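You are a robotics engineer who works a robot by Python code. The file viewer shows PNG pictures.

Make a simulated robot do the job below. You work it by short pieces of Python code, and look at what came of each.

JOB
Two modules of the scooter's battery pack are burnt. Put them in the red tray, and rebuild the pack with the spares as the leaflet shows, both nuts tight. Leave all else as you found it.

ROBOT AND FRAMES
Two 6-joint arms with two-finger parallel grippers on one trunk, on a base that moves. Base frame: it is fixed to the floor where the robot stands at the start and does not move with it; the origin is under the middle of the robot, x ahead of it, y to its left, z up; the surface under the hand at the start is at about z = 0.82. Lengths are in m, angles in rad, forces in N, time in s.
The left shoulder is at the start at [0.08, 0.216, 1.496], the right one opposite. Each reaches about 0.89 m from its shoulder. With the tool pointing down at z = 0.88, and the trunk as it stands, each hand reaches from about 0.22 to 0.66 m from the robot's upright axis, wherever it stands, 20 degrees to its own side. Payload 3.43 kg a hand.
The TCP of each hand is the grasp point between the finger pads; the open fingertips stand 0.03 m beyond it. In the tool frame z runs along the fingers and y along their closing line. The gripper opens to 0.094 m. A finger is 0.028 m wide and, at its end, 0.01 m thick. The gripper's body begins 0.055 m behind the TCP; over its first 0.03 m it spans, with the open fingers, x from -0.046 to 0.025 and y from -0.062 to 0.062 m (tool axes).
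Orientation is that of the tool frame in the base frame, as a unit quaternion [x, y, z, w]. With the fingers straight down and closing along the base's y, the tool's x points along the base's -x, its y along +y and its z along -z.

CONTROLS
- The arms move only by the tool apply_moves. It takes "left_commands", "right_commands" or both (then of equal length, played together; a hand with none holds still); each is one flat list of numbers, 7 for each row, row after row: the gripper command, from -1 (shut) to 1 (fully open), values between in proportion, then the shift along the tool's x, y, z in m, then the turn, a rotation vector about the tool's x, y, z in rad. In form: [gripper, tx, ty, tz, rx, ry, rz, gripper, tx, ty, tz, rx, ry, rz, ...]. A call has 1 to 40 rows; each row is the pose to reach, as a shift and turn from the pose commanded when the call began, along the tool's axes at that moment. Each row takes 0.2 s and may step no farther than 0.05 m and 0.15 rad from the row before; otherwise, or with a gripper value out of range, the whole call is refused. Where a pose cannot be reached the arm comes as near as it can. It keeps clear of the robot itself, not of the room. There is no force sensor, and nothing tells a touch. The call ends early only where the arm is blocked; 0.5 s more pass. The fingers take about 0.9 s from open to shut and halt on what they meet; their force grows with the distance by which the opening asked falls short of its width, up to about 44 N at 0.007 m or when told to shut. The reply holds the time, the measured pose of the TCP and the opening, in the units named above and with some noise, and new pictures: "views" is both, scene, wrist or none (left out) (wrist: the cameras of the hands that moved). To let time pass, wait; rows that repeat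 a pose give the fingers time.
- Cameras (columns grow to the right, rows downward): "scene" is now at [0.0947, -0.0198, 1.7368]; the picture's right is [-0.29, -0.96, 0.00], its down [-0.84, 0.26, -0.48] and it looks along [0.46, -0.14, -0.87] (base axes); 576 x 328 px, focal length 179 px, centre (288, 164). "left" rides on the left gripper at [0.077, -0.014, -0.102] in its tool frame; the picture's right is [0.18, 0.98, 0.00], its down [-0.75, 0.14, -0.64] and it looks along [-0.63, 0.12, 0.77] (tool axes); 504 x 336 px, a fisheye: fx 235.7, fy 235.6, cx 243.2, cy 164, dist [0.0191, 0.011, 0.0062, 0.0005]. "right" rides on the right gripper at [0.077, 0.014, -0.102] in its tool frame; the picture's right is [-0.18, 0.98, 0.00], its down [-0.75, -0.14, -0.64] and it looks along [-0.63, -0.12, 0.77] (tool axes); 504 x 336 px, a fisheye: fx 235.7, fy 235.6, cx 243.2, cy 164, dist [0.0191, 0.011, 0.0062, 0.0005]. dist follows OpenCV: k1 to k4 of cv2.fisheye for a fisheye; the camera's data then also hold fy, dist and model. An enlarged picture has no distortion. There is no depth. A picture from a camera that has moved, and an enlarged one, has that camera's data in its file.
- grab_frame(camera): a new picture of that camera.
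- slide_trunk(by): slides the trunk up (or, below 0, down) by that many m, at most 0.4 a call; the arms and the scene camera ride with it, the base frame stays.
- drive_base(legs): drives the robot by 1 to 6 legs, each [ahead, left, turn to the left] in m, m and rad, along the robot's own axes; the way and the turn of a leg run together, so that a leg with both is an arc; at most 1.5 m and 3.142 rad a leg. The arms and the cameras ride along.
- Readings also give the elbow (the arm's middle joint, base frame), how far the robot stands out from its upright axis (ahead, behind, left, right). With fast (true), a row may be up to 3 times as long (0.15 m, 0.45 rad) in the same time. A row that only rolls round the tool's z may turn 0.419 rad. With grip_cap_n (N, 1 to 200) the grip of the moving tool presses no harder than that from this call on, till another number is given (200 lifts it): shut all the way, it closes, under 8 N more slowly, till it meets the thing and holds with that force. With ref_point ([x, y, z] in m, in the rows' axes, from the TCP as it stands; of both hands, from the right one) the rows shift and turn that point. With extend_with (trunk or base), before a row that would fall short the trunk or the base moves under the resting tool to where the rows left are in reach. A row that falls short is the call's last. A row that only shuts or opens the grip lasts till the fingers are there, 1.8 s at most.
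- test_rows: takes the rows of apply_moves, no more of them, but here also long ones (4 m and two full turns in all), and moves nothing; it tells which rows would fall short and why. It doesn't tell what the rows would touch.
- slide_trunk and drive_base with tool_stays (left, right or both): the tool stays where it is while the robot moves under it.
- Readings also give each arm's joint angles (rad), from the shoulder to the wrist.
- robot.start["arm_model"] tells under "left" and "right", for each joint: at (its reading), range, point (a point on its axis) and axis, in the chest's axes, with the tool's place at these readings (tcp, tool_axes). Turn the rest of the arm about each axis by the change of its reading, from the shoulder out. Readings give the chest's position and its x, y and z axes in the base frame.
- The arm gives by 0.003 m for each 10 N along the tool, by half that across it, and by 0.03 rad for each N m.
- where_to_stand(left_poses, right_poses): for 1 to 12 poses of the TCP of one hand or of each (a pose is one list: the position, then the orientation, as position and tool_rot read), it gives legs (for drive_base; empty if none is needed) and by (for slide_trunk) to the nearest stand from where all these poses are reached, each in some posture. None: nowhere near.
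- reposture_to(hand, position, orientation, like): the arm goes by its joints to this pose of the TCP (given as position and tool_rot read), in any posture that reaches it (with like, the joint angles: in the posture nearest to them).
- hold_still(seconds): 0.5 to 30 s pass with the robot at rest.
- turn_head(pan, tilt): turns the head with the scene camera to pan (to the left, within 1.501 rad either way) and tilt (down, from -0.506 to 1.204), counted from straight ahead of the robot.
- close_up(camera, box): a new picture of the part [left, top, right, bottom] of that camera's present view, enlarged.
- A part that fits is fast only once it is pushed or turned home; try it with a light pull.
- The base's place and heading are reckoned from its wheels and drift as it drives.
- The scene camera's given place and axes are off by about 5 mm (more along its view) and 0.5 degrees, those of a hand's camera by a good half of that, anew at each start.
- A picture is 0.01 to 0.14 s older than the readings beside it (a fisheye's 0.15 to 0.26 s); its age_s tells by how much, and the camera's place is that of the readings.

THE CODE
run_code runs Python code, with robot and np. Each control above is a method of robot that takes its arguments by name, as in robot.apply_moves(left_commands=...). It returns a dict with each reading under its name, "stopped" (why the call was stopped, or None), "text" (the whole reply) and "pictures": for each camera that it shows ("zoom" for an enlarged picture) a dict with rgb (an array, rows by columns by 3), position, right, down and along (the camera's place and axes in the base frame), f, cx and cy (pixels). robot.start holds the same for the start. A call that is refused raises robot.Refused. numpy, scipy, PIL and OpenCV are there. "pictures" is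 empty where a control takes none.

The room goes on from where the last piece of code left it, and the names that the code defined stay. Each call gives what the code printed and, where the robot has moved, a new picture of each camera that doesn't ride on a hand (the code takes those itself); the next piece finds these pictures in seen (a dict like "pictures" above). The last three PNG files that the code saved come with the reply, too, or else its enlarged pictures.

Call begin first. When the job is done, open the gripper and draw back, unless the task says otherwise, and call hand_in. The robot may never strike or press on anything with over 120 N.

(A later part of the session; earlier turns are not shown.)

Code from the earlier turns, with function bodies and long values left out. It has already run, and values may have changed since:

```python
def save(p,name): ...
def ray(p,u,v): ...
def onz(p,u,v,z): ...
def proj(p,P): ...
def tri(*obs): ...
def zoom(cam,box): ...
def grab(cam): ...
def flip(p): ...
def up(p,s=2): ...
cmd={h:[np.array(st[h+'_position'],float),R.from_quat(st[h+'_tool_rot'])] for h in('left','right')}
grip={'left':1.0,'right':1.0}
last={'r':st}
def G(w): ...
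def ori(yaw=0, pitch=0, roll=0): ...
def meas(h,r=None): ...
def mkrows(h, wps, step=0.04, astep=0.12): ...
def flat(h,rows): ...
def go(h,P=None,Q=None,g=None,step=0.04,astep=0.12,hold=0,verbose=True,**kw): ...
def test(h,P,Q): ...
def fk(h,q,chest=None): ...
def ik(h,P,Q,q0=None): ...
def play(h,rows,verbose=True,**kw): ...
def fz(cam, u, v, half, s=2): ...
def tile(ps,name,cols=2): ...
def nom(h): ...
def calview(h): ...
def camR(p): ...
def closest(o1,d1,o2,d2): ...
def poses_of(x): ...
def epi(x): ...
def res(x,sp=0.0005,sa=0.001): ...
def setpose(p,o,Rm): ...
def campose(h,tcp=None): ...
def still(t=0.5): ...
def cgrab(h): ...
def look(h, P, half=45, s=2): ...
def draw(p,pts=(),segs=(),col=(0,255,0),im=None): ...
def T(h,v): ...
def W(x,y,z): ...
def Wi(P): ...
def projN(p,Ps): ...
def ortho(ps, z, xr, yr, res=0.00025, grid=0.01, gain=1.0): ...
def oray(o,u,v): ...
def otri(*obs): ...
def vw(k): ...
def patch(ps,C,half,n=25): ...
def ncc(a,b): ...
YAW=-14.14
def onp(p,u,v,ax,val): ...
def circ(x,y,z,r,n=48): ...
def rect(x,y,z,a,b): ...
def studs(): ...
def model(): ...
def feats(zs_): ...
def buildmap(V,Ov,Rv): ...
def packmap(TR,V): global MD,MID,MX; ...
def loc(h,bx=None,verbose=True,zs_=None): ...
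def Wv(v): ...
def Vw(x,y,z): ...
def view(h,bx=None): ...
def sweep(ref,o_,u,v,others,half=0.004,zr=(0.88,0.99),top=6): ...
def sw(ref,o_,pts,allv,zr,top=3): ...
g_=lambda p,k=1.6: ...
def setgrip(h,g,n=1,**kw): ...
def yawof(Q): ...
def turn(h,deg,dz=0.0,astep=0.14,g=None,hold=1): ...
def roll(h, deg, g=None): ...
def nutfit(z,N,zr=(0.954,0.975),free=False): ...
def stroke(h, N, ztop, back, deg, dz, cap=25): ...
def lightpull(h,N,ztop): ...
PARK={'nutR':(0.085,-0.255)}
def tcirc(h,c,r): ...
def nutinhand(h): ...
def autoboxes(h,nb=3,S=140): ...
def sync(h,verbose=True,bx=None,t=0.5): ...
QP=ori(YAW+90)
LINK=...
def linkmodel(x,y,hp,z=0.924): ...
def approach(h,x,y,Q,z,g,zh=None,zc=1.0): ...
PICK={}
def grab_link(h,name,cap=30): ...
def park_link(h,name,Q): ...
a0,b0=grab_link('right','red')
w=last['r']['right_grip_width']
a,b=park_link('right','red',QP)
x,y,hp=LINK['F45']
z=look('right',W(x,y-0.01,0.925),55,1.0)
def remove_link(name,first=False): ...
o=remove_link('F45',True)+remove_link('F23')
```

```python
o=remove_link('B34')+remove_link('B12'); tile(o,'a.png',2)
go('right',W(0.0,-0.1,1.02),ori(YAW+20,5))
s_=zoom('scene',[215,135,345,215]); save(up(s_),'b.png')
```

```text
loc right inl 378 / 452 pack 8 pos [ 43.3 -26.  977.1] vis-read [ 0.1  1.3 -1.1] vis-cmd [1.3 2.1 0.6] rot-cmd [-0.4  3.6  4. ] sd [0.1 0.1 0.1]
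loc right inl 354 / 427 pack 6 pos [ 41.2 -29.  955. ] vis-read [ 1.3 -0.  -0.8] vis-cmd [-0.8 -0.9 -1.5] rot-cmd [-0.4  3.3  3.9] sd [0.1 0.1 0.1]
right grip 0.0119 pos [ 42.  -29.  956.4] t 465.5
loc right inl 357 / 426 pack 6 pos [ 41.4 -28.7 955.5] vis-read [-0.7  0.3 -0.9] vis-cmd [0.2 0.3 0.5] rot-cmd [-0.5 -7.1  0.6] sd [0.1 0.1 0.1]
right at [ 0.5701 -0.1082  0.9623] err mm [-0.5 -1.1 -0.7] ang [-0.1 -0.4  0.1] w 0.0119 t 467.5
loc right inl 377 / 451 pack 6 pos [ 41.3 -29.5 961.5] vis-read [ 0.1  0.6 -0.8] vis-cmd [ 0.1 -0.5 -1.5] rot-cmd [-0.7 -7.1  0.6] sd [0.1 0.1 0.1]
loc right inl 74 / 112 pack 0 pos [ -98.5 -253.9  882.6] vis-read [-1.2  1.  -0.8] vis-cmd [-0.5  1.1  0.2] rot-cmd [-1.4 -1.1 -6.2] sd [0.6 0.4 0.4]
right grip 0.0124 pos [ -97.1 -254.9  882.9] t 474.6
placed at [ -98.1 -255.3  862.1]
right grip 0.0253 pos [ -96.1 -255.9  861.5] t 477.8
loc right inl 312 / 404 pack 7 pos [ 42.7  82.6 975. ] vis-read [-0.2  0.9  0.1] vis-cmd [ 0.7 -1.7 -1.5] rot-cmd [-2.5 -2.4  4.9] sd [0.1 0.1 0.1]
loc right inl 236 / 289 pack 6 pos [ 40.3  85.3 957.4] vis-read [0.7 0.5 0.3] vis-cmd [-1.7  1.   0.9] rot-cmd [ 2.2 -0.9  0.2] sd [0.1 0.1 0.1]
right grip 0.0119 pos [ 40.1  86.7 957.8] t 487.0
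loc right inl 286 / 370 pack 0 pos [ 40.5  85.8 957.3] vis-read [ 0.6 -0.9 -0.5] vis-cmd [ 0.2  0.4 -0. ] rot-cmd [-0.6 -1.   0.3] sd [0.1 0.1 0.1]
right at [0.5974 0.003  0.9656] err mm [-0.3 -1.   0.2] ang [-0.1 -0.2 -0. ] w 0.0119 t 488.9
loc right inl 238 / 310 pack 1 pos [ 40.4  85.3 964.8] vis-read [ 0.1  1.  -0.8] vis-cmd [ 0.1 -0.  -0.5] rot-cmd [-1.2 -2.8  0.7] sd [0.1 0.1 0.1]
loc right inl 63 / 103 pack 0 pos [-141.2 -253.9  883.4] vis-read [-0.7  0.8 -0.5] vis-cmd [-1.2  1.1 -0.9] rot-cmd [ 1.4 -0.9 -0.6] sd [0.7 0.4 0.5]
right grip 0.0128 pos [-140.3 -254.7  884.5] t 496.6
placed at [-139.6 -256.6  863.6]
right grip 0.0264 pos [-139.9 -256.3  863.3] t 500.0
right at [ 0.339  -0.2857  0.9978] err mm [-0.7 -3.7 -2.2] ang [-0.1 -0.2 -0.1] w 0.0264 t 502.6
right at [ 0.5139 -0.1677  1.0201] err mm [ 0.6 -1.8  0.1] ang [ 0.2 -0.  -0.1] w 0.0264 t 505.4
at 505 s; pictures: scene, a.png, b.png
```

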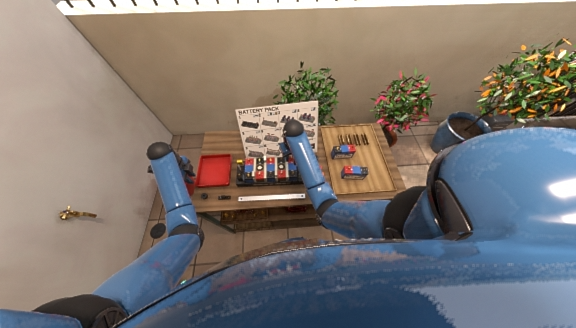

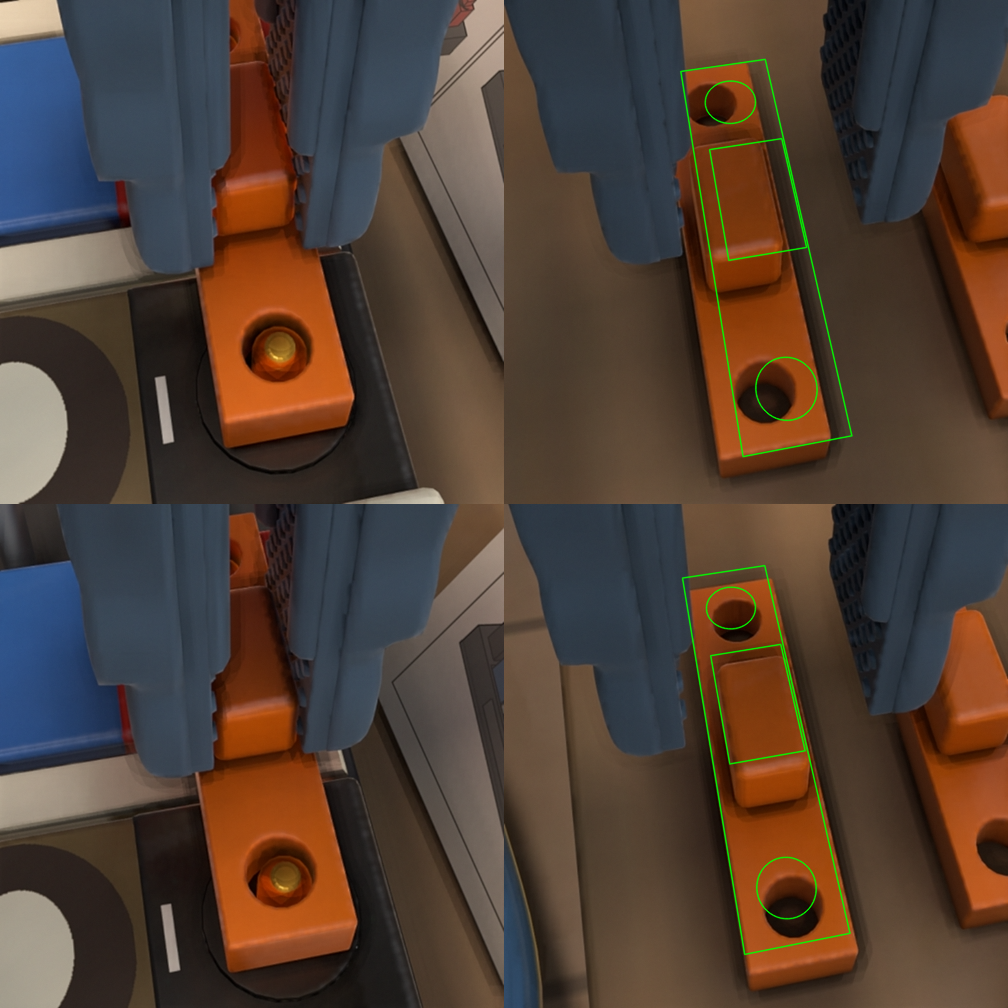

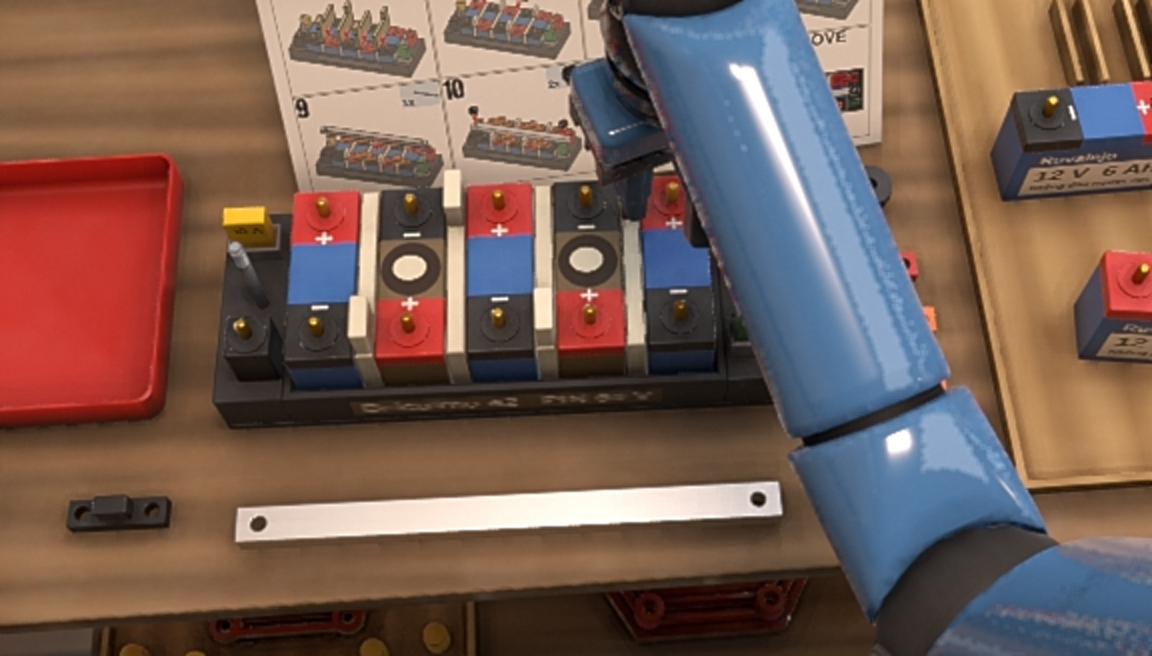

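```python
go('right',W(0.0,-0.056,1.02),ori(YAW,5),g=1); sync('right'); vS1=view('right')
go('right',W(0.02,0.06,1.03),ori(YAW-25,8)); sync('right'); vS2=view('right')
go('right',W(-0.08,-0.03,1.01),ori(YAW,15)); sync('right'); vS3=view('right')
oS=ortho(vS1,0.934,(-0.08,0.08),(-0.19,0.19)); oS2=ortho(vS2,0.934,(-0.08,0.08),(-0.19,0.19)); tile([oS,oS2],'a.png',1)
for pitch in(15,25,30):
  for dtr in(0,0.05,0.1):
    s=[]
    for (x,y) in((0.244,-0.431),(0.244,-0.481),(0.156,-0.531),(0.156,-0.581)):
        Q=ori(YAW,pitch); P=W(x,y,0.90)-0.03*Q.apply([0,0,1]); q,e,m=ik('right',P+[0,0,dtr],Q); s.append((round(e,4),round(q[3],2)))
    for (x,y) in((-0.044,0.084),(-0.044,-0.028),(0.044,-0.084)):
        P=W(x,y,1.04)-0.03*Q.apply([0,0,1]); q,e,m=ik('right',P+[0,0,dtr],Q); s.append(round(m,2))
    print(pitch,dtr,[(float(a[0]),float(a[1])) if isinstance(a,tuple) else a for a in s])
```

```text
right at [ 0.5251 -0.1243  1.0203] err mm [ 1.  -1.1  0.3] ang [-0.1  0.   0.1] w 0.0937 t 506.6
loc right inl 366 / 409 pack 32 pos [   1.4  -56.7 1020.9] vis-read [0.1 0.1 0.6] vis-cmd [ 1.4 -0.7  0.9] rot-cmd [-0.9  0.8  1.5] sd [0.2 0.2 0.2]
right at [ 0.5726 -0.0151  1.033 ] err mm [0.8 0.5 3. ] ang [-0.1 -0.  -0.1] w 0.0937 t 508.5
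loc right inl 464 / 534 pack 21 pos [  20.8   59.6 1031.3] vis-read [-0.  -1.3 -1.6] vis-cmd [ 0.8 -0.4  1.3] rot-cmd [-1.6 -0.6 -1.8] sd [0.2 0.1 0.2]
right at [ 0.4535 -0.0782  1.0082] err mm [ 0.7  0.3 -1.8] ang [0.1 0.2 0. ] w 0.0937 t 510.5
loc right inl 257 / 290 pack 24 pos [ -79.4  -30.4 1007.8] vis-read [ 0.4 -0.3 -0.6] vis-cmd [ 0.6 -0.4 -2.2] rot-cmd [ 1.7  4.  -0.6] sd [0.2 0.2 0.3]
15 0 [(0.0316, 0.22), (0.0441, 0.22), (0.0, 0.35), (0.0183, 0.22), 0.18, 0.13, 0.2]
15 0.05 [(0.0094, 0.22), (0.0222, 0.22), (0.0, 0.78), (0.0, 0.45), 0.04, -0.02, 0.06]
15 0.1 [(0.0, 0.58), (0.0035, 0.22), (0.0, 0.99), (0.0, 0.78), -0.1, -0.17, -0.08]
25 0 [(0.0105, 0.22), (0.0239, 0.22), (0.0, 0.72), (0.001, 0.22), 0.29, 0.29, 0.37]
25 0.05 [(0.0, 0.64), (0.0, 0.25), (0.0, 0.98), (0.0, 0.77), 0.16, 0.13, 0.22]
25 0.1 [(0.0, 0.89), (0.0, 0.74), (0.0, 1.16), (0.0, 0.98), 0.02, -0.02, 0.07]
30 0 [(0.0021, 0.22), (0.0159, 0.22), (0.0, 0.8), (0.0, 0.48), 0.36, 0.37, 0.46]
30 0.05 [(0.0, 0.76), (0.0, 0.56), (0.0, 1.04), (0.0, 0.85), 0.22, 0.22, 0.31]
30 0.1 [(0.0, 0.99), (0.0, 0.85), (0.0, 1.21), (0.0, 1.05), 0.09, 0.06, 0.16]
at 511 s; pictures: scene, a.png
```

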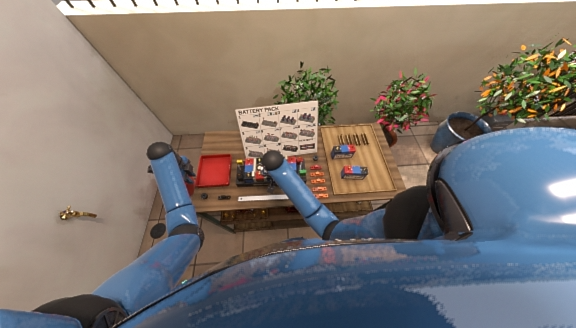

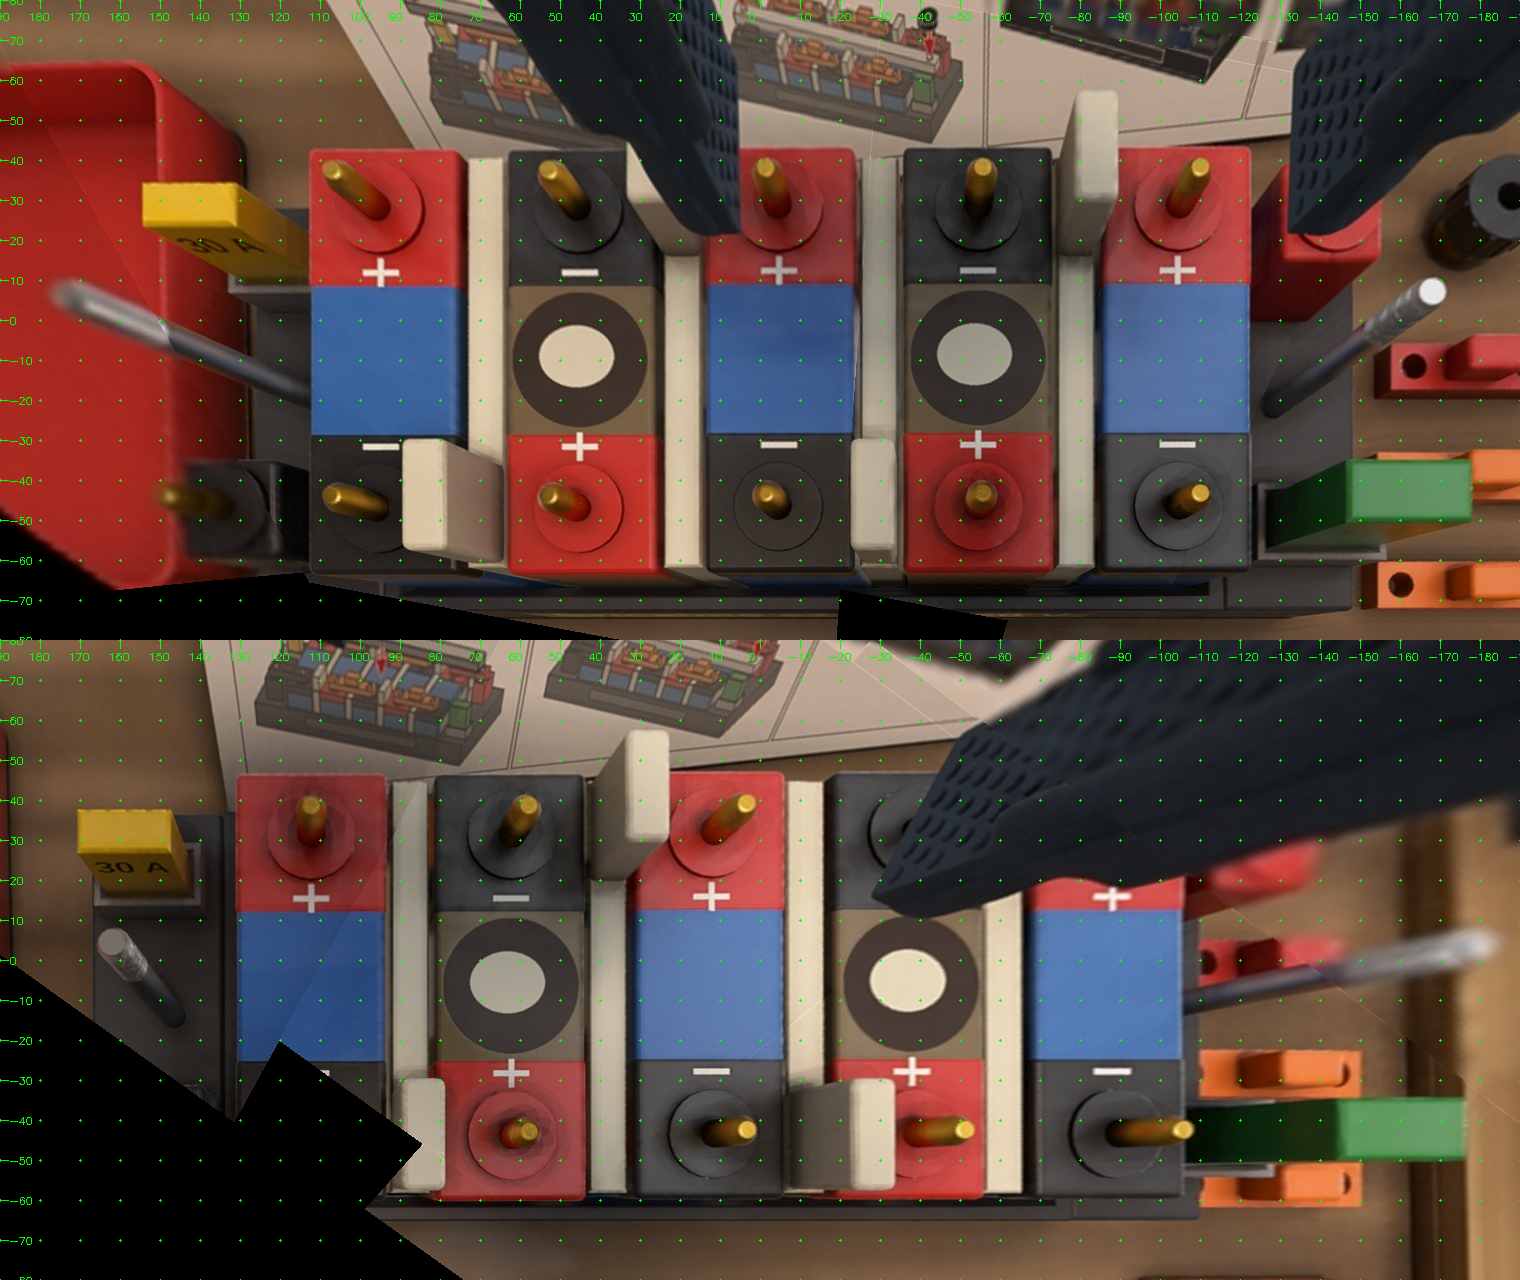

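```python
QS=ori(YAW,30)
go('left',W(-0.08,0.36,1.04),ori(YAW-20,5))
go('right',W(-0.05,-0.15,1.13),QS)
def trunk(by):
    z0=last['r']['chest position'][2]; r=robot.slide_trunk(by=by); last['r']=r; still(); dz=last['r']['chest position'][2]-z0
    print('trunk moved',dz,r['stopped'])
    for h in cmd: 
        cmd[h][0]=cmd[h][0]+[0,0,dz]; print(h,np.round((meas(h)[0]-cmd[h][0])*1000,1))
trunk(-0.07)
go('right',W(0.10,-0.45,1.05),QS); sync('right')
go('right',W(0.20,-0.46,1.0),ori(YAW,15)); sync('right'); vR1=view('right')
go('right',W(0.18,-0.56,1.0),ori(YAW,15)); sync('right'); vR2=view('right')
oR1=ortho(vR1,0.849,(0.12,0.28),(-0.63,-0.38),0.0002,0.01); oR2=ortho(vR2,0.849,(0.12,0.28),(-0.63,-0.38),0.0002,0.01)
save(oR1,'a.png'); save(oR2,'b.png')
```

```text
left at [0.5489 0.2994 1.0419] err mm [ 0.8 -0.3  1.9] ang [-0.1 -0.1  0.4] w 0.0254 t 513.6
right at [ 0.4504 -0.2036  1.1295] err mm [-2.2 -1.5 -0.5] ang [-0.2 -0.3  0.1] w 0.0937 t 515.2
trunk moved -0.06710000000000016 None
left [-0.   1.4 -1.9]
right [-1.  -2.7 -4. ]
right at [ 0.5195 -0.5303  1.0464] err mm [-5.3 -0.6 -3.6] ang [ 0.1 -0.3  0. ] w 0.0937 t 519.4
loc right inl 172 / 232 pack 1 pos [  95.6 -452.6 1045.7] vis-read [ 0.3 -0.4 -0.2] vis-cmd [-4.4 -2.6 -4.3] rot-cmd [ 1.9 -4.  -0. ] sd [0.5 0.3 0.5]
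right at [ 0.6233 -0.5638  0.9968] err mm [ 4.   0.  -3.2] ang [0.  0.2 0. ] w 0.0937 t 521.2
loc right inl 6 / 10 pack 0 pos [ 204.  -458.9  996.4] vis-read [-0.1 -0.  -0.1] vis-cmd [ 4.   1.1 -3.6] rot-cmd [-0.3  3.1  0.1] sd [0.6 0.7 0.7]
right at [ 0.5764 -0.6581  1.0036] err mm [ 0.9 -2.2  3.6] ang [0.1 0.  0.1] w 0.0937 t 522.7
loc right inl 0 / 0 pack 0 pos [ 181.3 -561.8 1003.6] vis-read [0. 0. 0.] vis-cmd [ 1.3 -1.8  3.6] rot-cmd [-0.3  3.1  0. ] sd [1. 1. 1.]
at 523 s; pictures: scene, a.png, b.png
```

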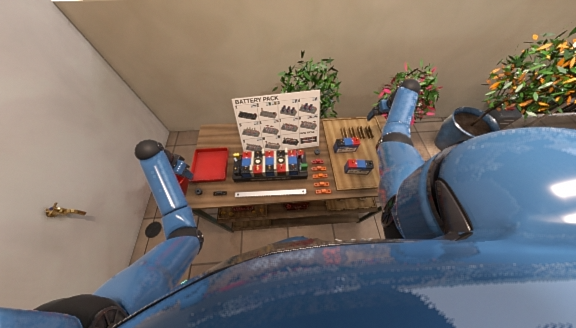

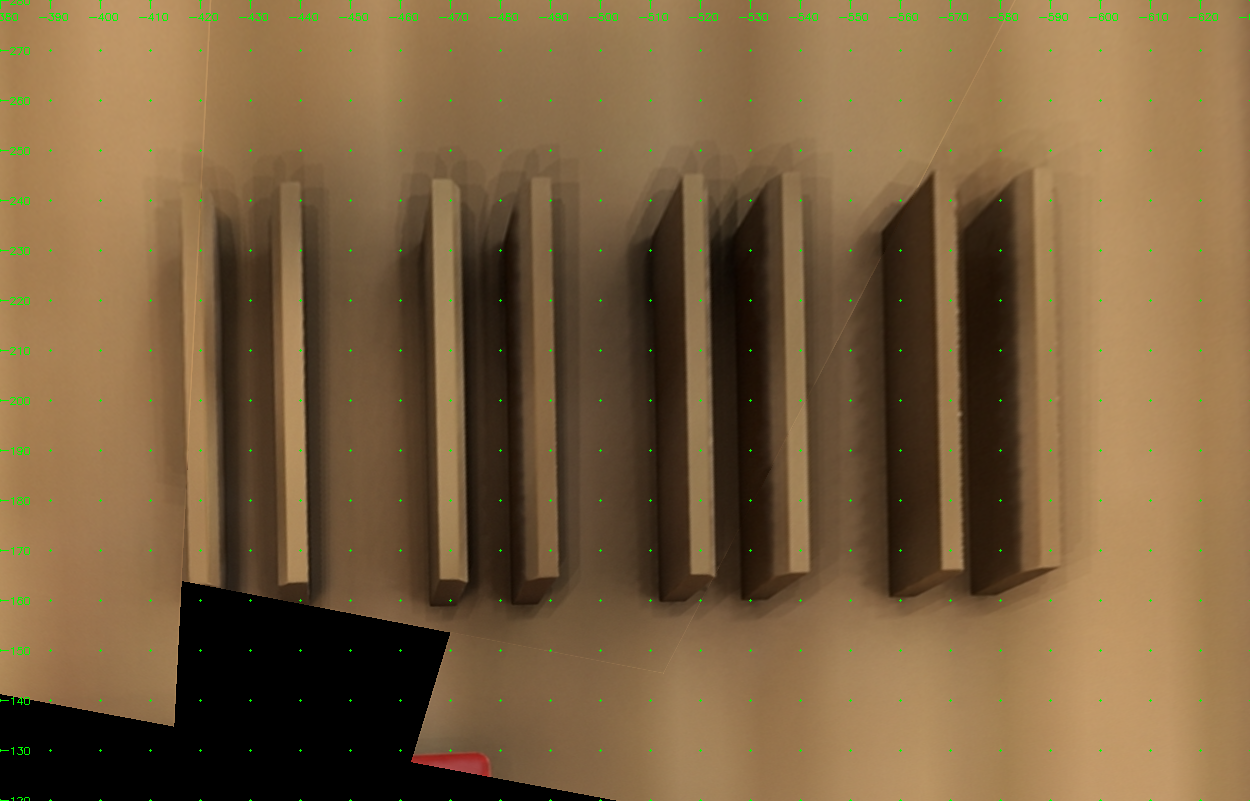

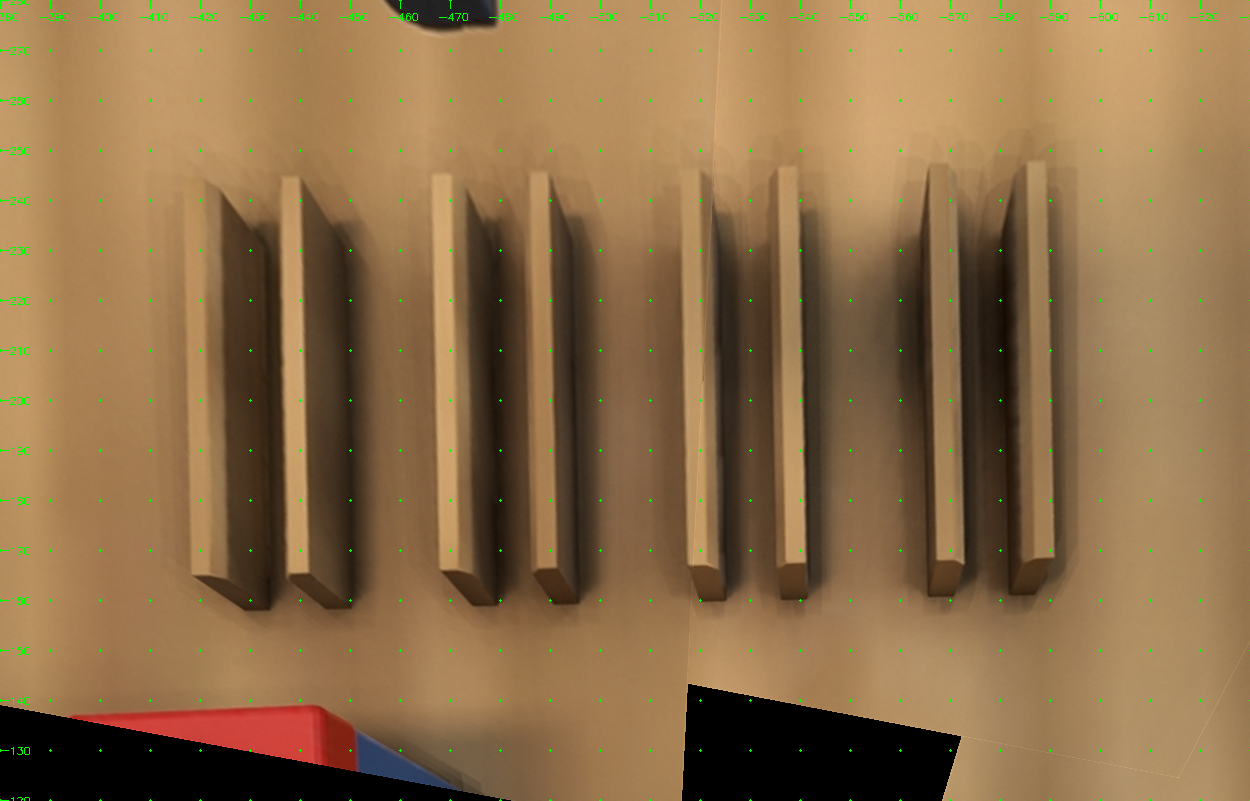

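```python
SEP={1:(-1,0.0843),2:(1,0.0281),3:(-1,-0.0281),4:(1,-0.0843)}
SLOT={4:-0.429,2:-0.479,3:-0.529,1:-0.579}
def sep_tcp(k): s,y=SEP[k]; return np.array([s*0.0435+0.004-0.015,y,0.9485])
def sepmodel(k,Tf=None,zb=0.845):
    s,y=SEP[k]; o=[]
    for dy in(-0.00525,0.00525):
        o.append([W(x*s,y+dy,z) for x,z in((-0.0595,zb),(-0.0595,0.909),(0.0295,0.909),(0.0295,0.934),(0.0575,0.934),(0.0575,0.909),(0.0595,0.909),(0.0595,zb),(-0.0595,zb))])
    o+=[[a,b] for a,b in zip(o[0],o[1])]
    return [[Tf(p) for p in sg] for sg in o] if Tf else o
def servo(h,P,Q,tol=0.0008,n=3,mask=(1,1,1),step=0.01,lift=None):
    for i in range(n):
        go(h,P,Q,step=step,verbose=False); sync(h)
        e=Wv(cmd[h][0]-P)*mask
        if np.abs(e).max()<tol: break
    return e
k=4; P=sep_tcp(k)
go('right',W(0.05,-0.40,1.03),QS,g=G(0.02))
go('right',W(P[0],P[1],1.01),QS)
servo('right',W(*(P+[0,0,0.028])),QS,0.0012,2,(1,1,0))
servo('right',W(*P),QS,0.0012,2)
z=look('right',W(0.0435,P[1],0.92),55,1.5); save(draw(z,segs=sepmodel(k)),'a.png'); save(up(flip(cgrab('right'))),'b.png')
```

```text
right at [ 0.4874 -0.4709  1.0326] err mm [-1.1 -1.9  2.6] ang [-0.1 -0.  -0.2] w 0.0751 t 524.8
right at [ 0.5491 -0.1583  1.0099] err mm [ 0.4  0.3 -0.1] ang [-0.4  0.   0. ] w 0.0387 t 527.2
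loc right inl 543 / 597 pack 2 pos [ 32.6 -84.  976.6] vis-read [ 0.  -0.7 -0.5] vis-cmd [0.1 0.3 0.1] rot-cmd [-0.7 -0.2 -1.9] sd [0.1 0.1 0.2]
loc right inl 228 / 257 pack 3 pos [ 32.5 -85.1 948.5] vis-read [-1.4 -0.6  0.2] vis-cmd [-0.  -0.8  0. ] rot-cmd [-0.5 -0.8 -2. ] sd [0.1 0.1 0.2]
at 530 s; pictures: scene, a.png, b.png
```

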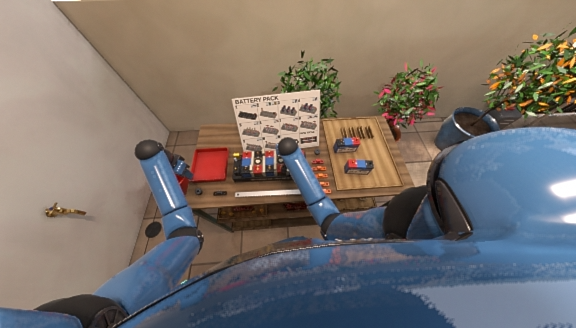

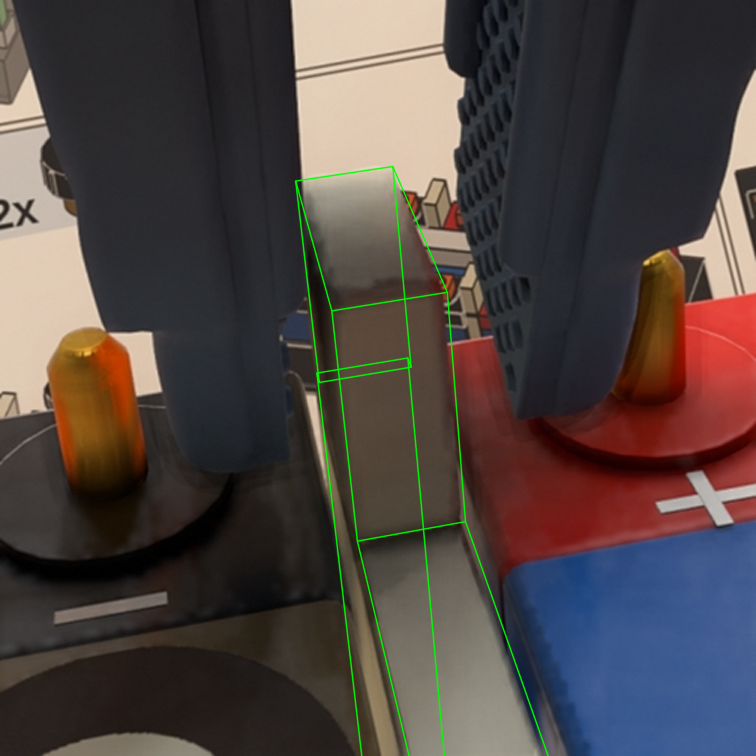

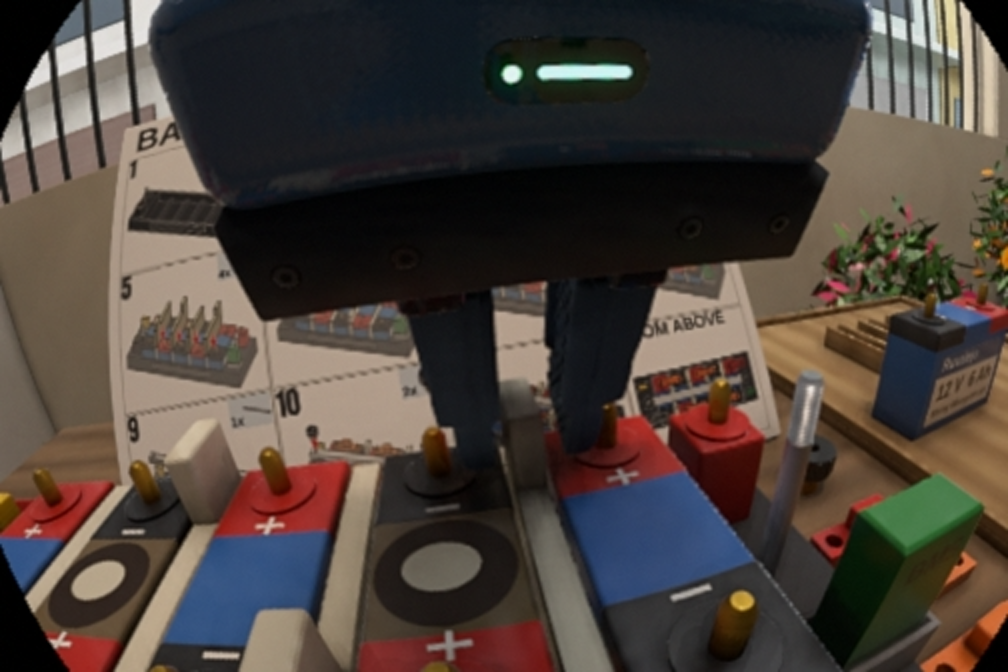

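```python
def held(name,h='right'):
    # maps points given at pick time to where they are now
    P0,Qq=PICK[name]['tcp']; P1,Q1=meas(h); return lambda p:P1+(Q1*Qq.inv()).apply(np.array(p)-P0)
def sep_out(k):
    nm='sep%d'%k
    setgrip('right',-1,grip_cap_n=200); still(); tcp,_=loc('right',autoboxes('right')); PICK[nm]=dict(tcp=tcp)
    assert 0.007<last['r']['right_grip_width']<0.0115
    P=sep_tcp(k)
    go('right',W(*(P+[0,0,0.03])),QS,step=0.004,verbose=False); still(); loc('right',autoboxes('right'))
    a=look('right',held(nm)(W(SEP[k][0]*0.0435,P[1],0.92)),55,1.5); return draw(a,segs=sepmodel(k,held(nm)))
a=sep_out(4)
P=sep_tcp(4); go('right',W(*(P+[0,0,0.11])),QS,step=0.008); sync('right')
save(a,'a.png'); save(draw(up(flip(cgrab('right'))),segs=sepmodel(4,held('sep4'))),'b.png')
s_=zoom('scene',[225,125,335,205]); save(up(s_),'c.png')
```

```text
right grip 0.0097 pos [ 34.3 -84.7 948.4] t 531.2
loc right inl 252 / 288 pack 5 pos [ 33.  -85.  948.9] vis-read [-1.4 -0.4  0.3] vis-cmd [0.5 0.1 0.3] rot-cmd [-0.3 -0.9  8.2] sd [0.1 0.1 0.1]
loc right inl 532 / 586 pack 4 pos [ 33.  -83.6 977.6] vis-read [-1.7  0.   0.2] vis-cmd [ 0.5  0.7 -0.9] rot-cmd [-0.8 -1.5  6.6] sd [0.1 0.1 0.1]
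right at [ 0.5471 -0.1591  1.0579] err mm [-1.6 -0.5 -0.6] ang [-0.1 -0.1  0.3] w 0.0097 t 536.6
loc right inl 722 / 764 pack 9 pos [  32.6  -84.3 1058.4] vis-read [1.2 0.8 0.9] vis-cmd [ 0.1 -0.  -0.1] rot-cmd [-0.9 -1.7  6.6] sd [0.2 0.2 0.2]
at 537 s; pictures: scene, a.png, b.png, c.png
```

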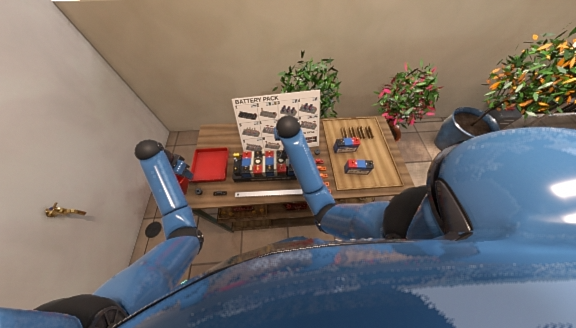

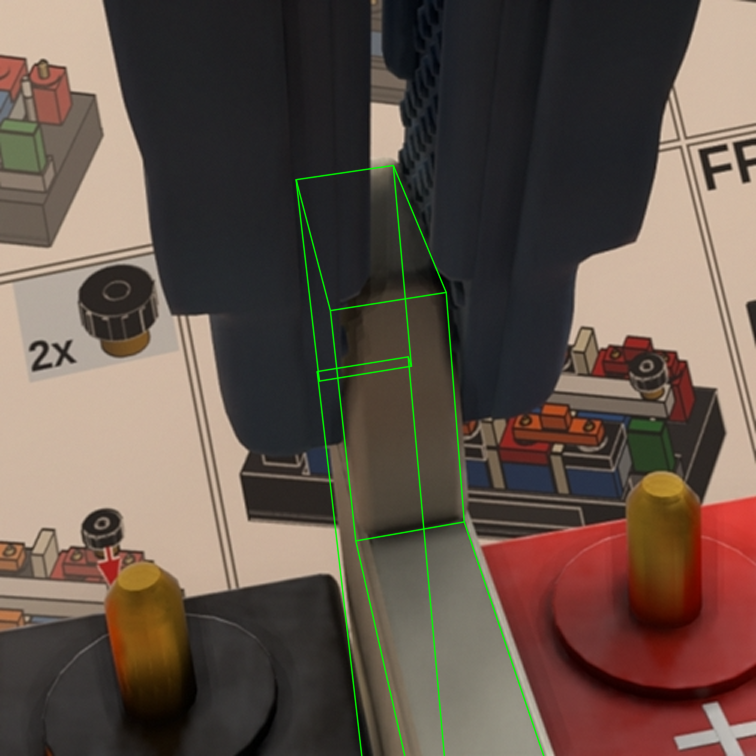

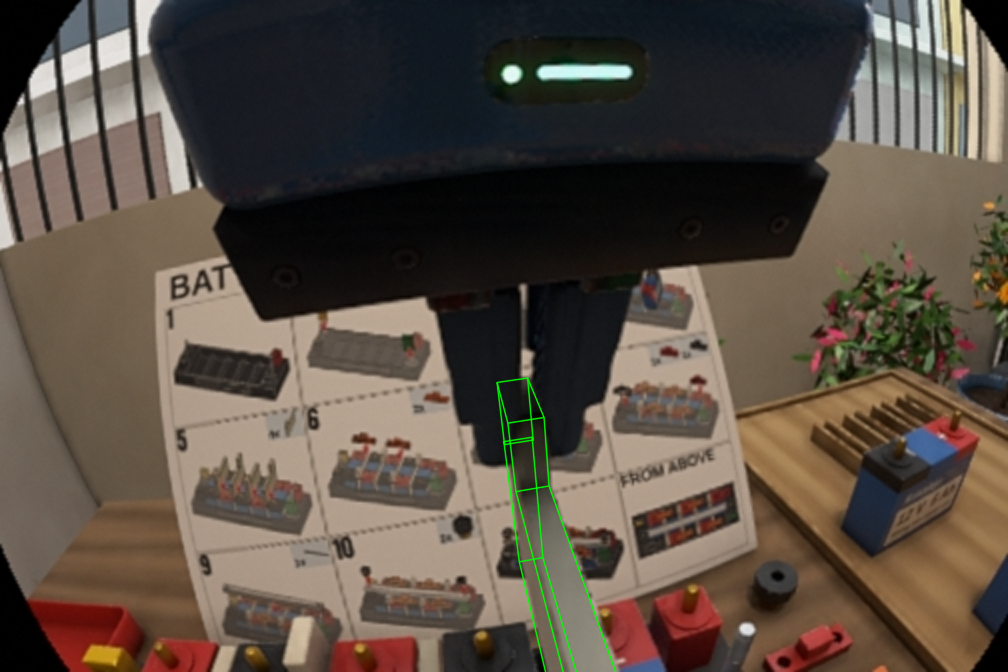

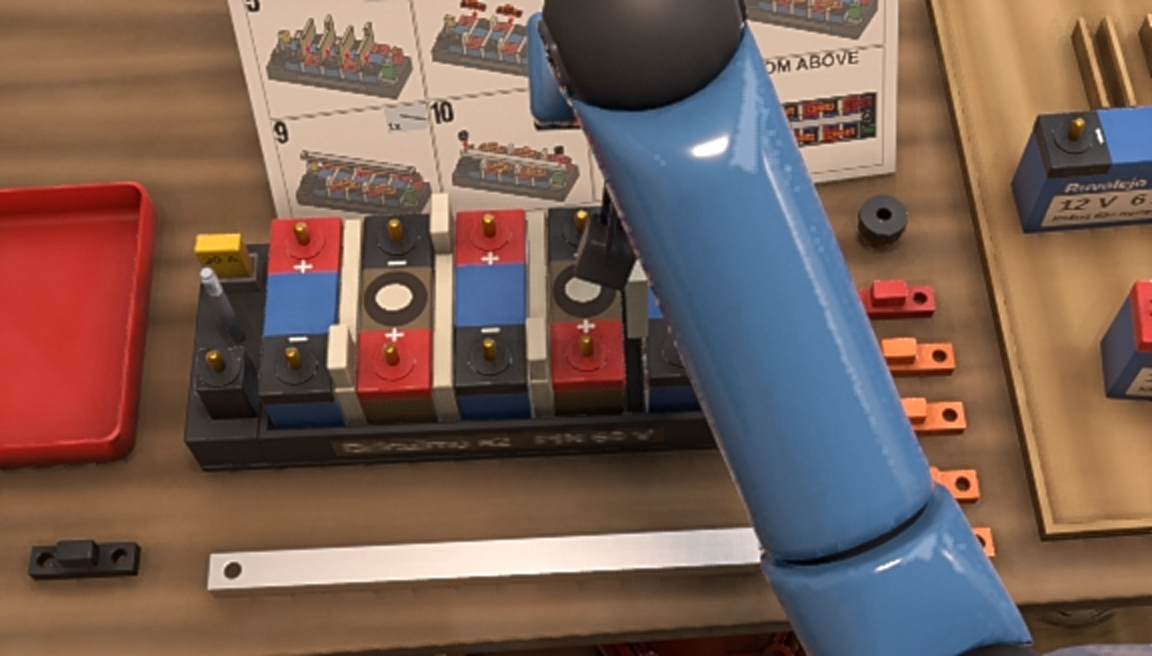

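```python
go('left',W(-0.03,0.25,1.0),ori(YAW-90,20),g=1,grip_cap_n=200)
go('left',W(-0.01,0.12,1.04),ori(YAW-90,30)); sync('left')
still(); loc('right',autoboxes('right')); Hs=held('sep4'); loc('left',autoboxes('left'))
z=look('left',Hs(W(0,-0.0843,0.885)),75,2); save(draw(z,segs=sepmodel(4,Hs)),'a.png')
```

```text
left at [0.5706 0.1829 0.9972] err mm [ 0.9  2.  -2.8] ang [-0.3  0.   0.1] w 0.0935 t 539.7
left at [0.557  0.0515 1.0394] err mm [-0.4  1.6 -0.6] ang [ 0.1 -0.4 -0.1] w 0.0935 t 540.9
loc left inl 508 / 632 pack 12 pos [ -10.3  123.2 1038.6] vis-read [-0.6 -0.5  0.5] vis-cmd [-0.3  3.2 -1.4] rot-cmd [-4.5 -4.2  1.1] sd [0.2 0.2 0.2]
loc right inl 780 / 833 pack 12 pos [  32.7  -84.3 1058.5] vis-read [-0.2 -0.8 -0.2] vis-cmd [0.1 0.  0. ] rot-cmd [-0.1  0.7  0.1] sd [0.2 0.2 0.1]
loc left inl 506 / 638 pack 12 pos [ -10.3  123.  1038.5] vis-read [-0.6 -1.1  0.5] vis-cmd [-0.  -0.3 -0.1] rot-cmd [ 0.1  0.1 -0. ] sd [0.2 0.1 0.2]
at 542 s; pictures: scene, a.png
```

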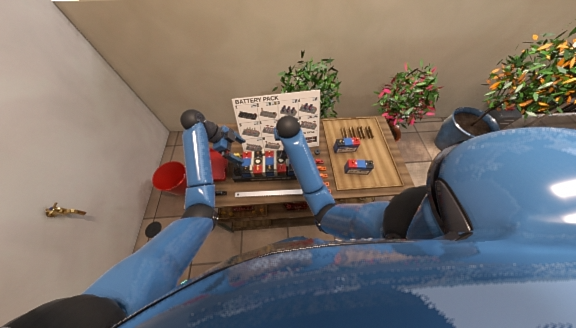

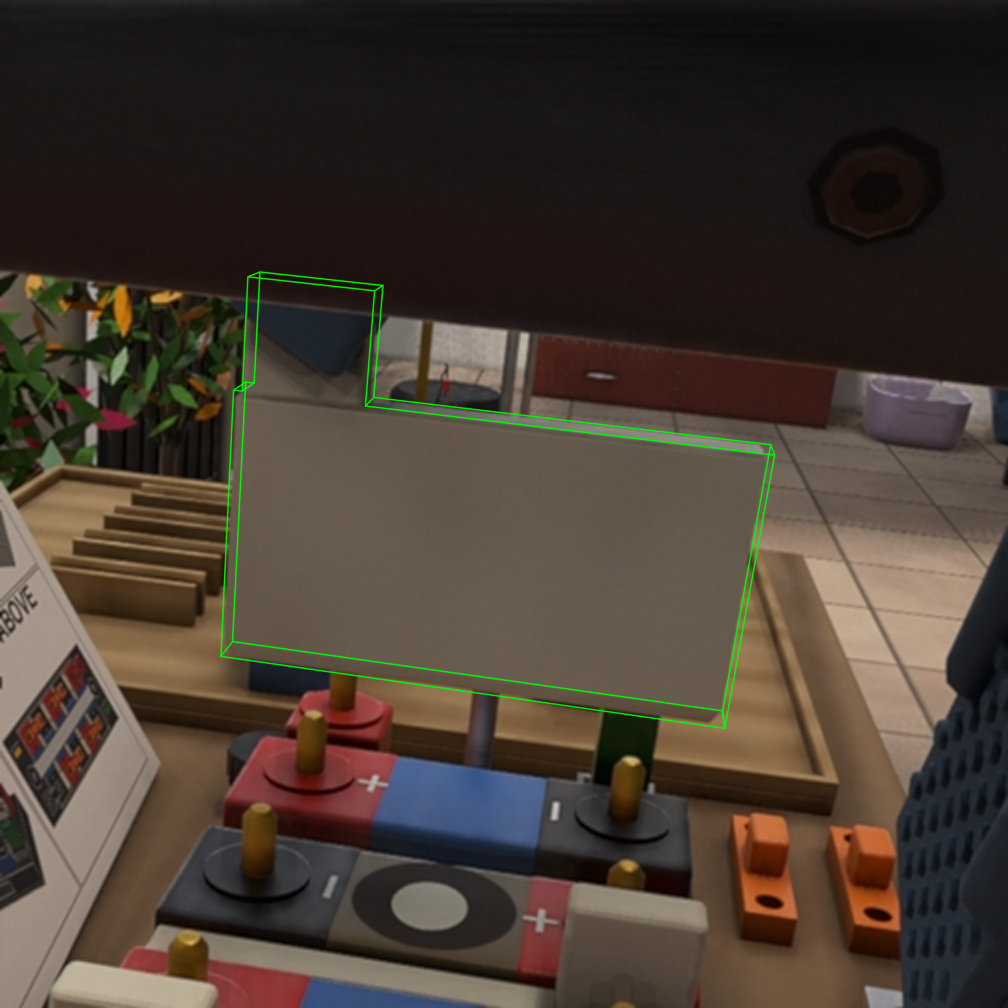

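```python
go('left',W(-0.06,0.28,1.02),ori(YAW-80,20))
def idealize(nm,k):
    P=Wi(PICK[nm]['tcp'][0]); PICK[nm]['tcp']=(W(P[0],SEP[k][1],P[2]),QS); PICK[nm]['off']=np.array([P[0],0,P[2]-0.845])
idealize('sep4',4)
RY=np.radians(1.2); QR=ori(YAW+1.2,30); ZF=0.826
def rackW(ys,x,y,z): return W(0.205+x*np.cos(RY)-y*np.sin(RY),ys+x*np.sin(RY)+y*np.cos(RY),z)
def rackmodel():
    return [[rackW(ys,a,s*b,0.849) for a,b in((-.04,.0079),(.04,.0079),(.04,.0116),(-.04,.0116),(-.04,.0079))] for ys in SLOT.values() for s in(-1,1)]
def rack_tcp(k,zb): o=PICK['sep%d'%k]['off']; return rackW(SLOT[k],-0.003+o[0],0,zb+o[2])
def rackshot(k,s=1.5):
    Hs=held('sep%d'%k); z=look('right',rackW(SLOT[k],0.01,0,0.85),60,s)
    m=sepmodel(k,Hs); z=draw(z,segs=rackmodel()); return draw(z,segs=m[:2],col=(255,0,255))
def to_rack(k):
    P=Wi(cmd['right'][0]); zc=0.972+PICK['sep%d'%k]['off'][2]
    go('right',W(P[0],P[1],zc),QS,step=0.02,verbose=False)
    go('right',W(P[0],-0.40,zc),QS,step=0.03,verbose=False)
    Pt=Wi(rack_tcp(k,0.95)); go('right',W(*Pt),QR,step=0.03,verbose=False)
    go('right',rack_tcp(k,0.875),QR,step=0.02,verbose=False); sync('right')
    servo('right',rack_tcp(k,0.855),QR,0.0009,3,(0,1,0))
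to_rack(4); save(rackshot(4,2),'a.png')
```

```text
STOPPED None ['left hand out of reach, approached as far as the arm can: row 2 (row 2: joint 5 at its end (1 is at the shoulder); short by 0.033 m and 0.052 rad)']
[0.5562 0.0852 1.0352]
Traceback (most recent call last):
  File "code68", line 2, in <module>
    go('left',W(-0.06,0.28,1.02),ori(YAW-80,20))
    ~~^^^^^^^^^^^^^^^^^^^^^^^^^^^^^^^^^^^^^^^^^^
  File "code5", line 49, in go
    return play(h,rows,verbose,**kw)
  File "code6", line 34, in play
    raise RuntimeError('move stopped')
RuntimeError: move stopped
at 543 s; pictures: scene
```

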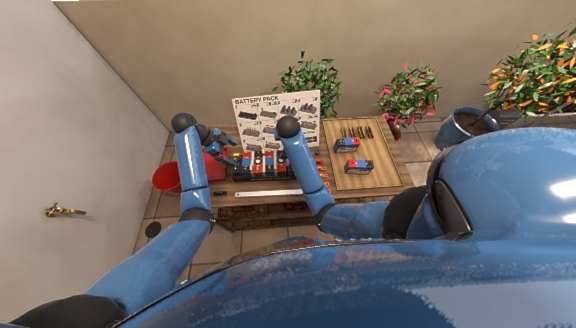

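```python
def go(h,P=None,Q=None,g=None,step=0.04,astep=0.12,hold=0,verbose=True,**kw):
    P=cmd[h][0] if P is None else np.array(P,float); Q=cmd[h][1] if Q is None else Q; g=grip[h] if g is None else g
    rows=mkrows(h,[(P,Q,g)],step,astep)
    if np.linalg.norm(P-cmd[h][0])>0.02 or len(rows)>3:
        q=None
        for rw in rows[::max(1,len(rows)//4)]+[rows[-1]]:
            q,e,m=ik(h,rw[0],rw[1],q)
            if e>0.001 or m<0.008: raise RuntimeError('unreachable %s err %.4f margin %.3f q %s'%(np.round(Wi(rw[0]),3),e,m,q))
    rows+=[rows[-1]]*hold
    return play(h,rows,verbose,**kw)
go('left',W(0.0,0.17,1.02),ori(YAW-60,30))
go('left',W(-0.03,0.32,1.0),ori(YAW-20,15))
def idealize(nm,k):
    P=Wi(PICK[nm]['tcp'][0]); PICK[nm]['tcp']=(W(P[0],SEP[k][1],P[2]),QS); PICK[nm]['off']=np.array([P[0],0,P[2]-0.845])
idealize('sep4',4)
RY=np.radians(1.2); QR=ori(YAW+1.2,30); ZF=0.826
def rackW(ys,x,y,z): return W(0.205+x*np.cos(RY)-y*np.sin(RY),ys+x*np.sin(RY)+y*np.cos(RY),z)
def rackmodel():
    return [[rackW(ys,a,s*b,0.849) for a,b in((-.04,.0079),(.04,.0079),(.04,.0116),(-.04,.0116),(-.04,.0079))] for ys in SLOT.values() for s in(-1,1)]
def rack_tcp(k,zb): o=PICK['sep%d'%k]['off']; return rackW(SLOT[k],-0.003+o[0],0,zb+o[2])
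def rackshot(k,s=1.5):
    Hs=held('sep%d'%k); z=look('right',rackW(SLOT[k],0.01,0,0.85),60,s)
    m=sepmodel(k,Hs); z=draw(z,segs=rackmodel()); return draw(z,segs=m[:2],col=(255,0,255))
def to_rack(k):
    P=Wi(cmd['right'][0]); zc=0.972+PICK['sep%d'%k]['off'][2]
    go('right',W(P[0],P[1],zc),QS,step=0.02,verbose=False)
    go('right',W(P[0],-0.40,zc),QS,step=0.03,verbose=False)
    Pt=Wi(rack_tcp(k,0.95)); go('right',W(*Pt),QR,step=0.03,verbose=False)
    go('right',rack_tcp(k,0.875),QR,step=0.02,verbose=False); sync('right')
    servo('right',rack_tcp(k,0.855),QR,0.0009,3,(0,1,0))
to_rack(4); save(rackshot(4,2),'a.png')
```

```text
left at [0.5797 0.0943 1.0216] err mm [ 0.4 -1.6  1.6] ang [0.3 0.  0.1] w 0.0935 t 544.1
left at [0.5856 0.2458 0.9997] err mm [-1.2 -2.9 -0.3] ang [-0.2  0.  -0. ] w 0.0935 t 546.0
loc right inl 0 / 0 pack 0 pos [ 237.4 -430.2  979.4] vis-read [0. 0. 0.] vis-cmd [ 2.4 -1.9  0.5] rot-cmd [ 3.1 -1.6 -1.7] sd [1. 1. 1.]
loc right inl 0 / 0 pack 0 pos [ 234.1 -428.   956.4] vis-read [0. 0. 0.] vis-cmd [-0.8  0.4 -2.5] rot-cmd [ 2.8  0.8 -1.6] sd [1. 1. 1.]
at 555 s; pictures: scene, a.png
```

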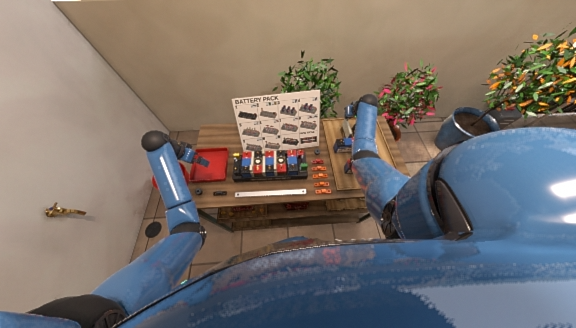

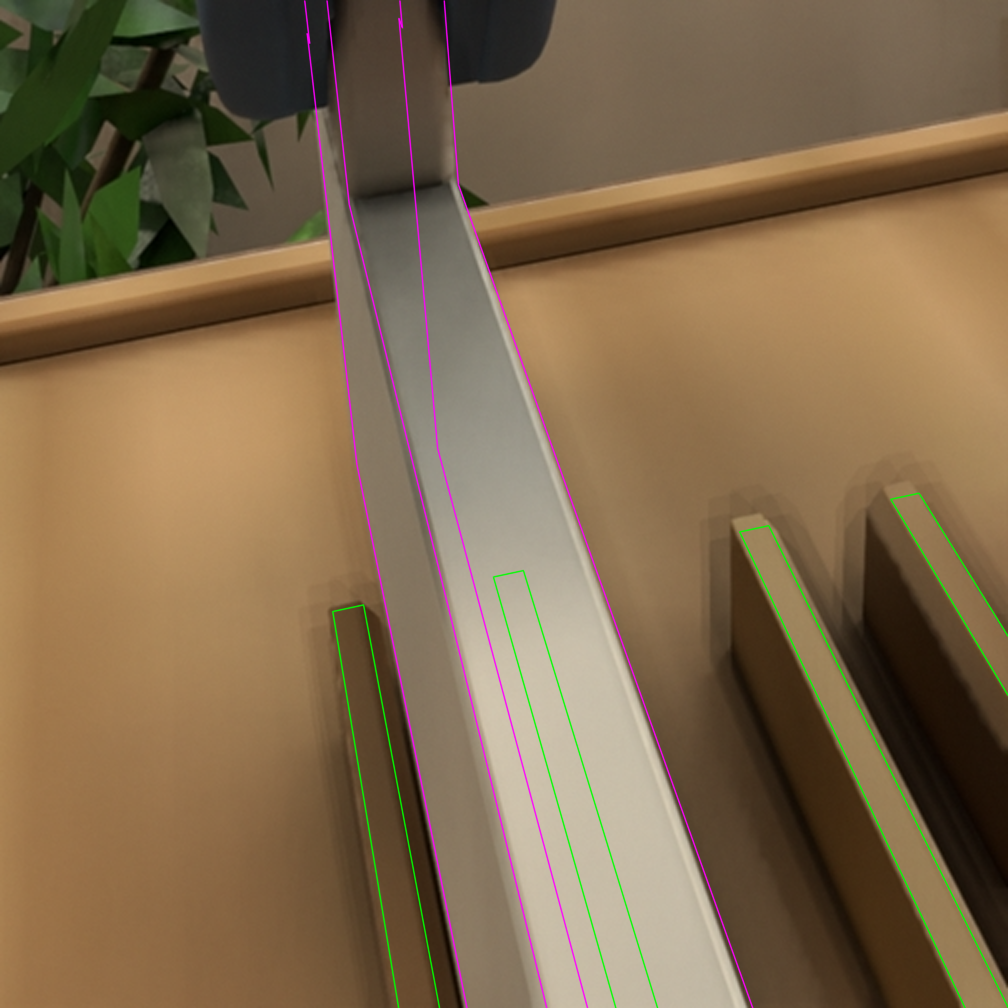

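```python
def into_rack(k):
    go('right',rack_tcp(k,0.838),QR,step=0.003,verbose=False); still(); print('mid',np.round(Wv(meas('right')[0]-rack_tcp(k,0.838))*1000,1))
    a=rackshot(k,1.0)
    assert meas('right')[0][2]-rack_tcp(k,0.838)[2]<0.005
    go('right',rack_tcp(k,0.829),QR,step=0.003,verbose=False); sync('right')
    setgrip('right',-1,grip_cap_n=10)
    go('right',rack_tcp(k,0.8252),QR,step=0.002,verbose=False); still(); print('end',np.round(Wv(meas('right')[0]-rack_tcp(k,ZF))*1000,1))
    PICK['sep%d'%k]['place']=meas('right'); b=rackshot(k,1.0)
    setgrip('right',G(0.022),grip_cap_n=200); still(); c=rackshot(k,1.0)
    return [a,b,c]
o=into_rack(4); tile(o,'a.png',3)
```

```text
mid [-1.  -0.2 -0.2]
loc right inl 0 / 0 pack 0 pos [ 234.5 -426.4  933.2] vis-read [0. 0. 0.] vis-cmd [-0.4  2.   0.3] rot-cmd [-4.5 -0.2  2.6] sd [1. 1. 1.]
right grip 0.0099 pos [ 233.2 -428.5  932.9] t 559.2
end [-1.7 -0.5  1.7]
right grip 0.0222 pos [ 232.7 -427.5  929. ] t 561.4
at 562 s; pictures: scene, a.png
```

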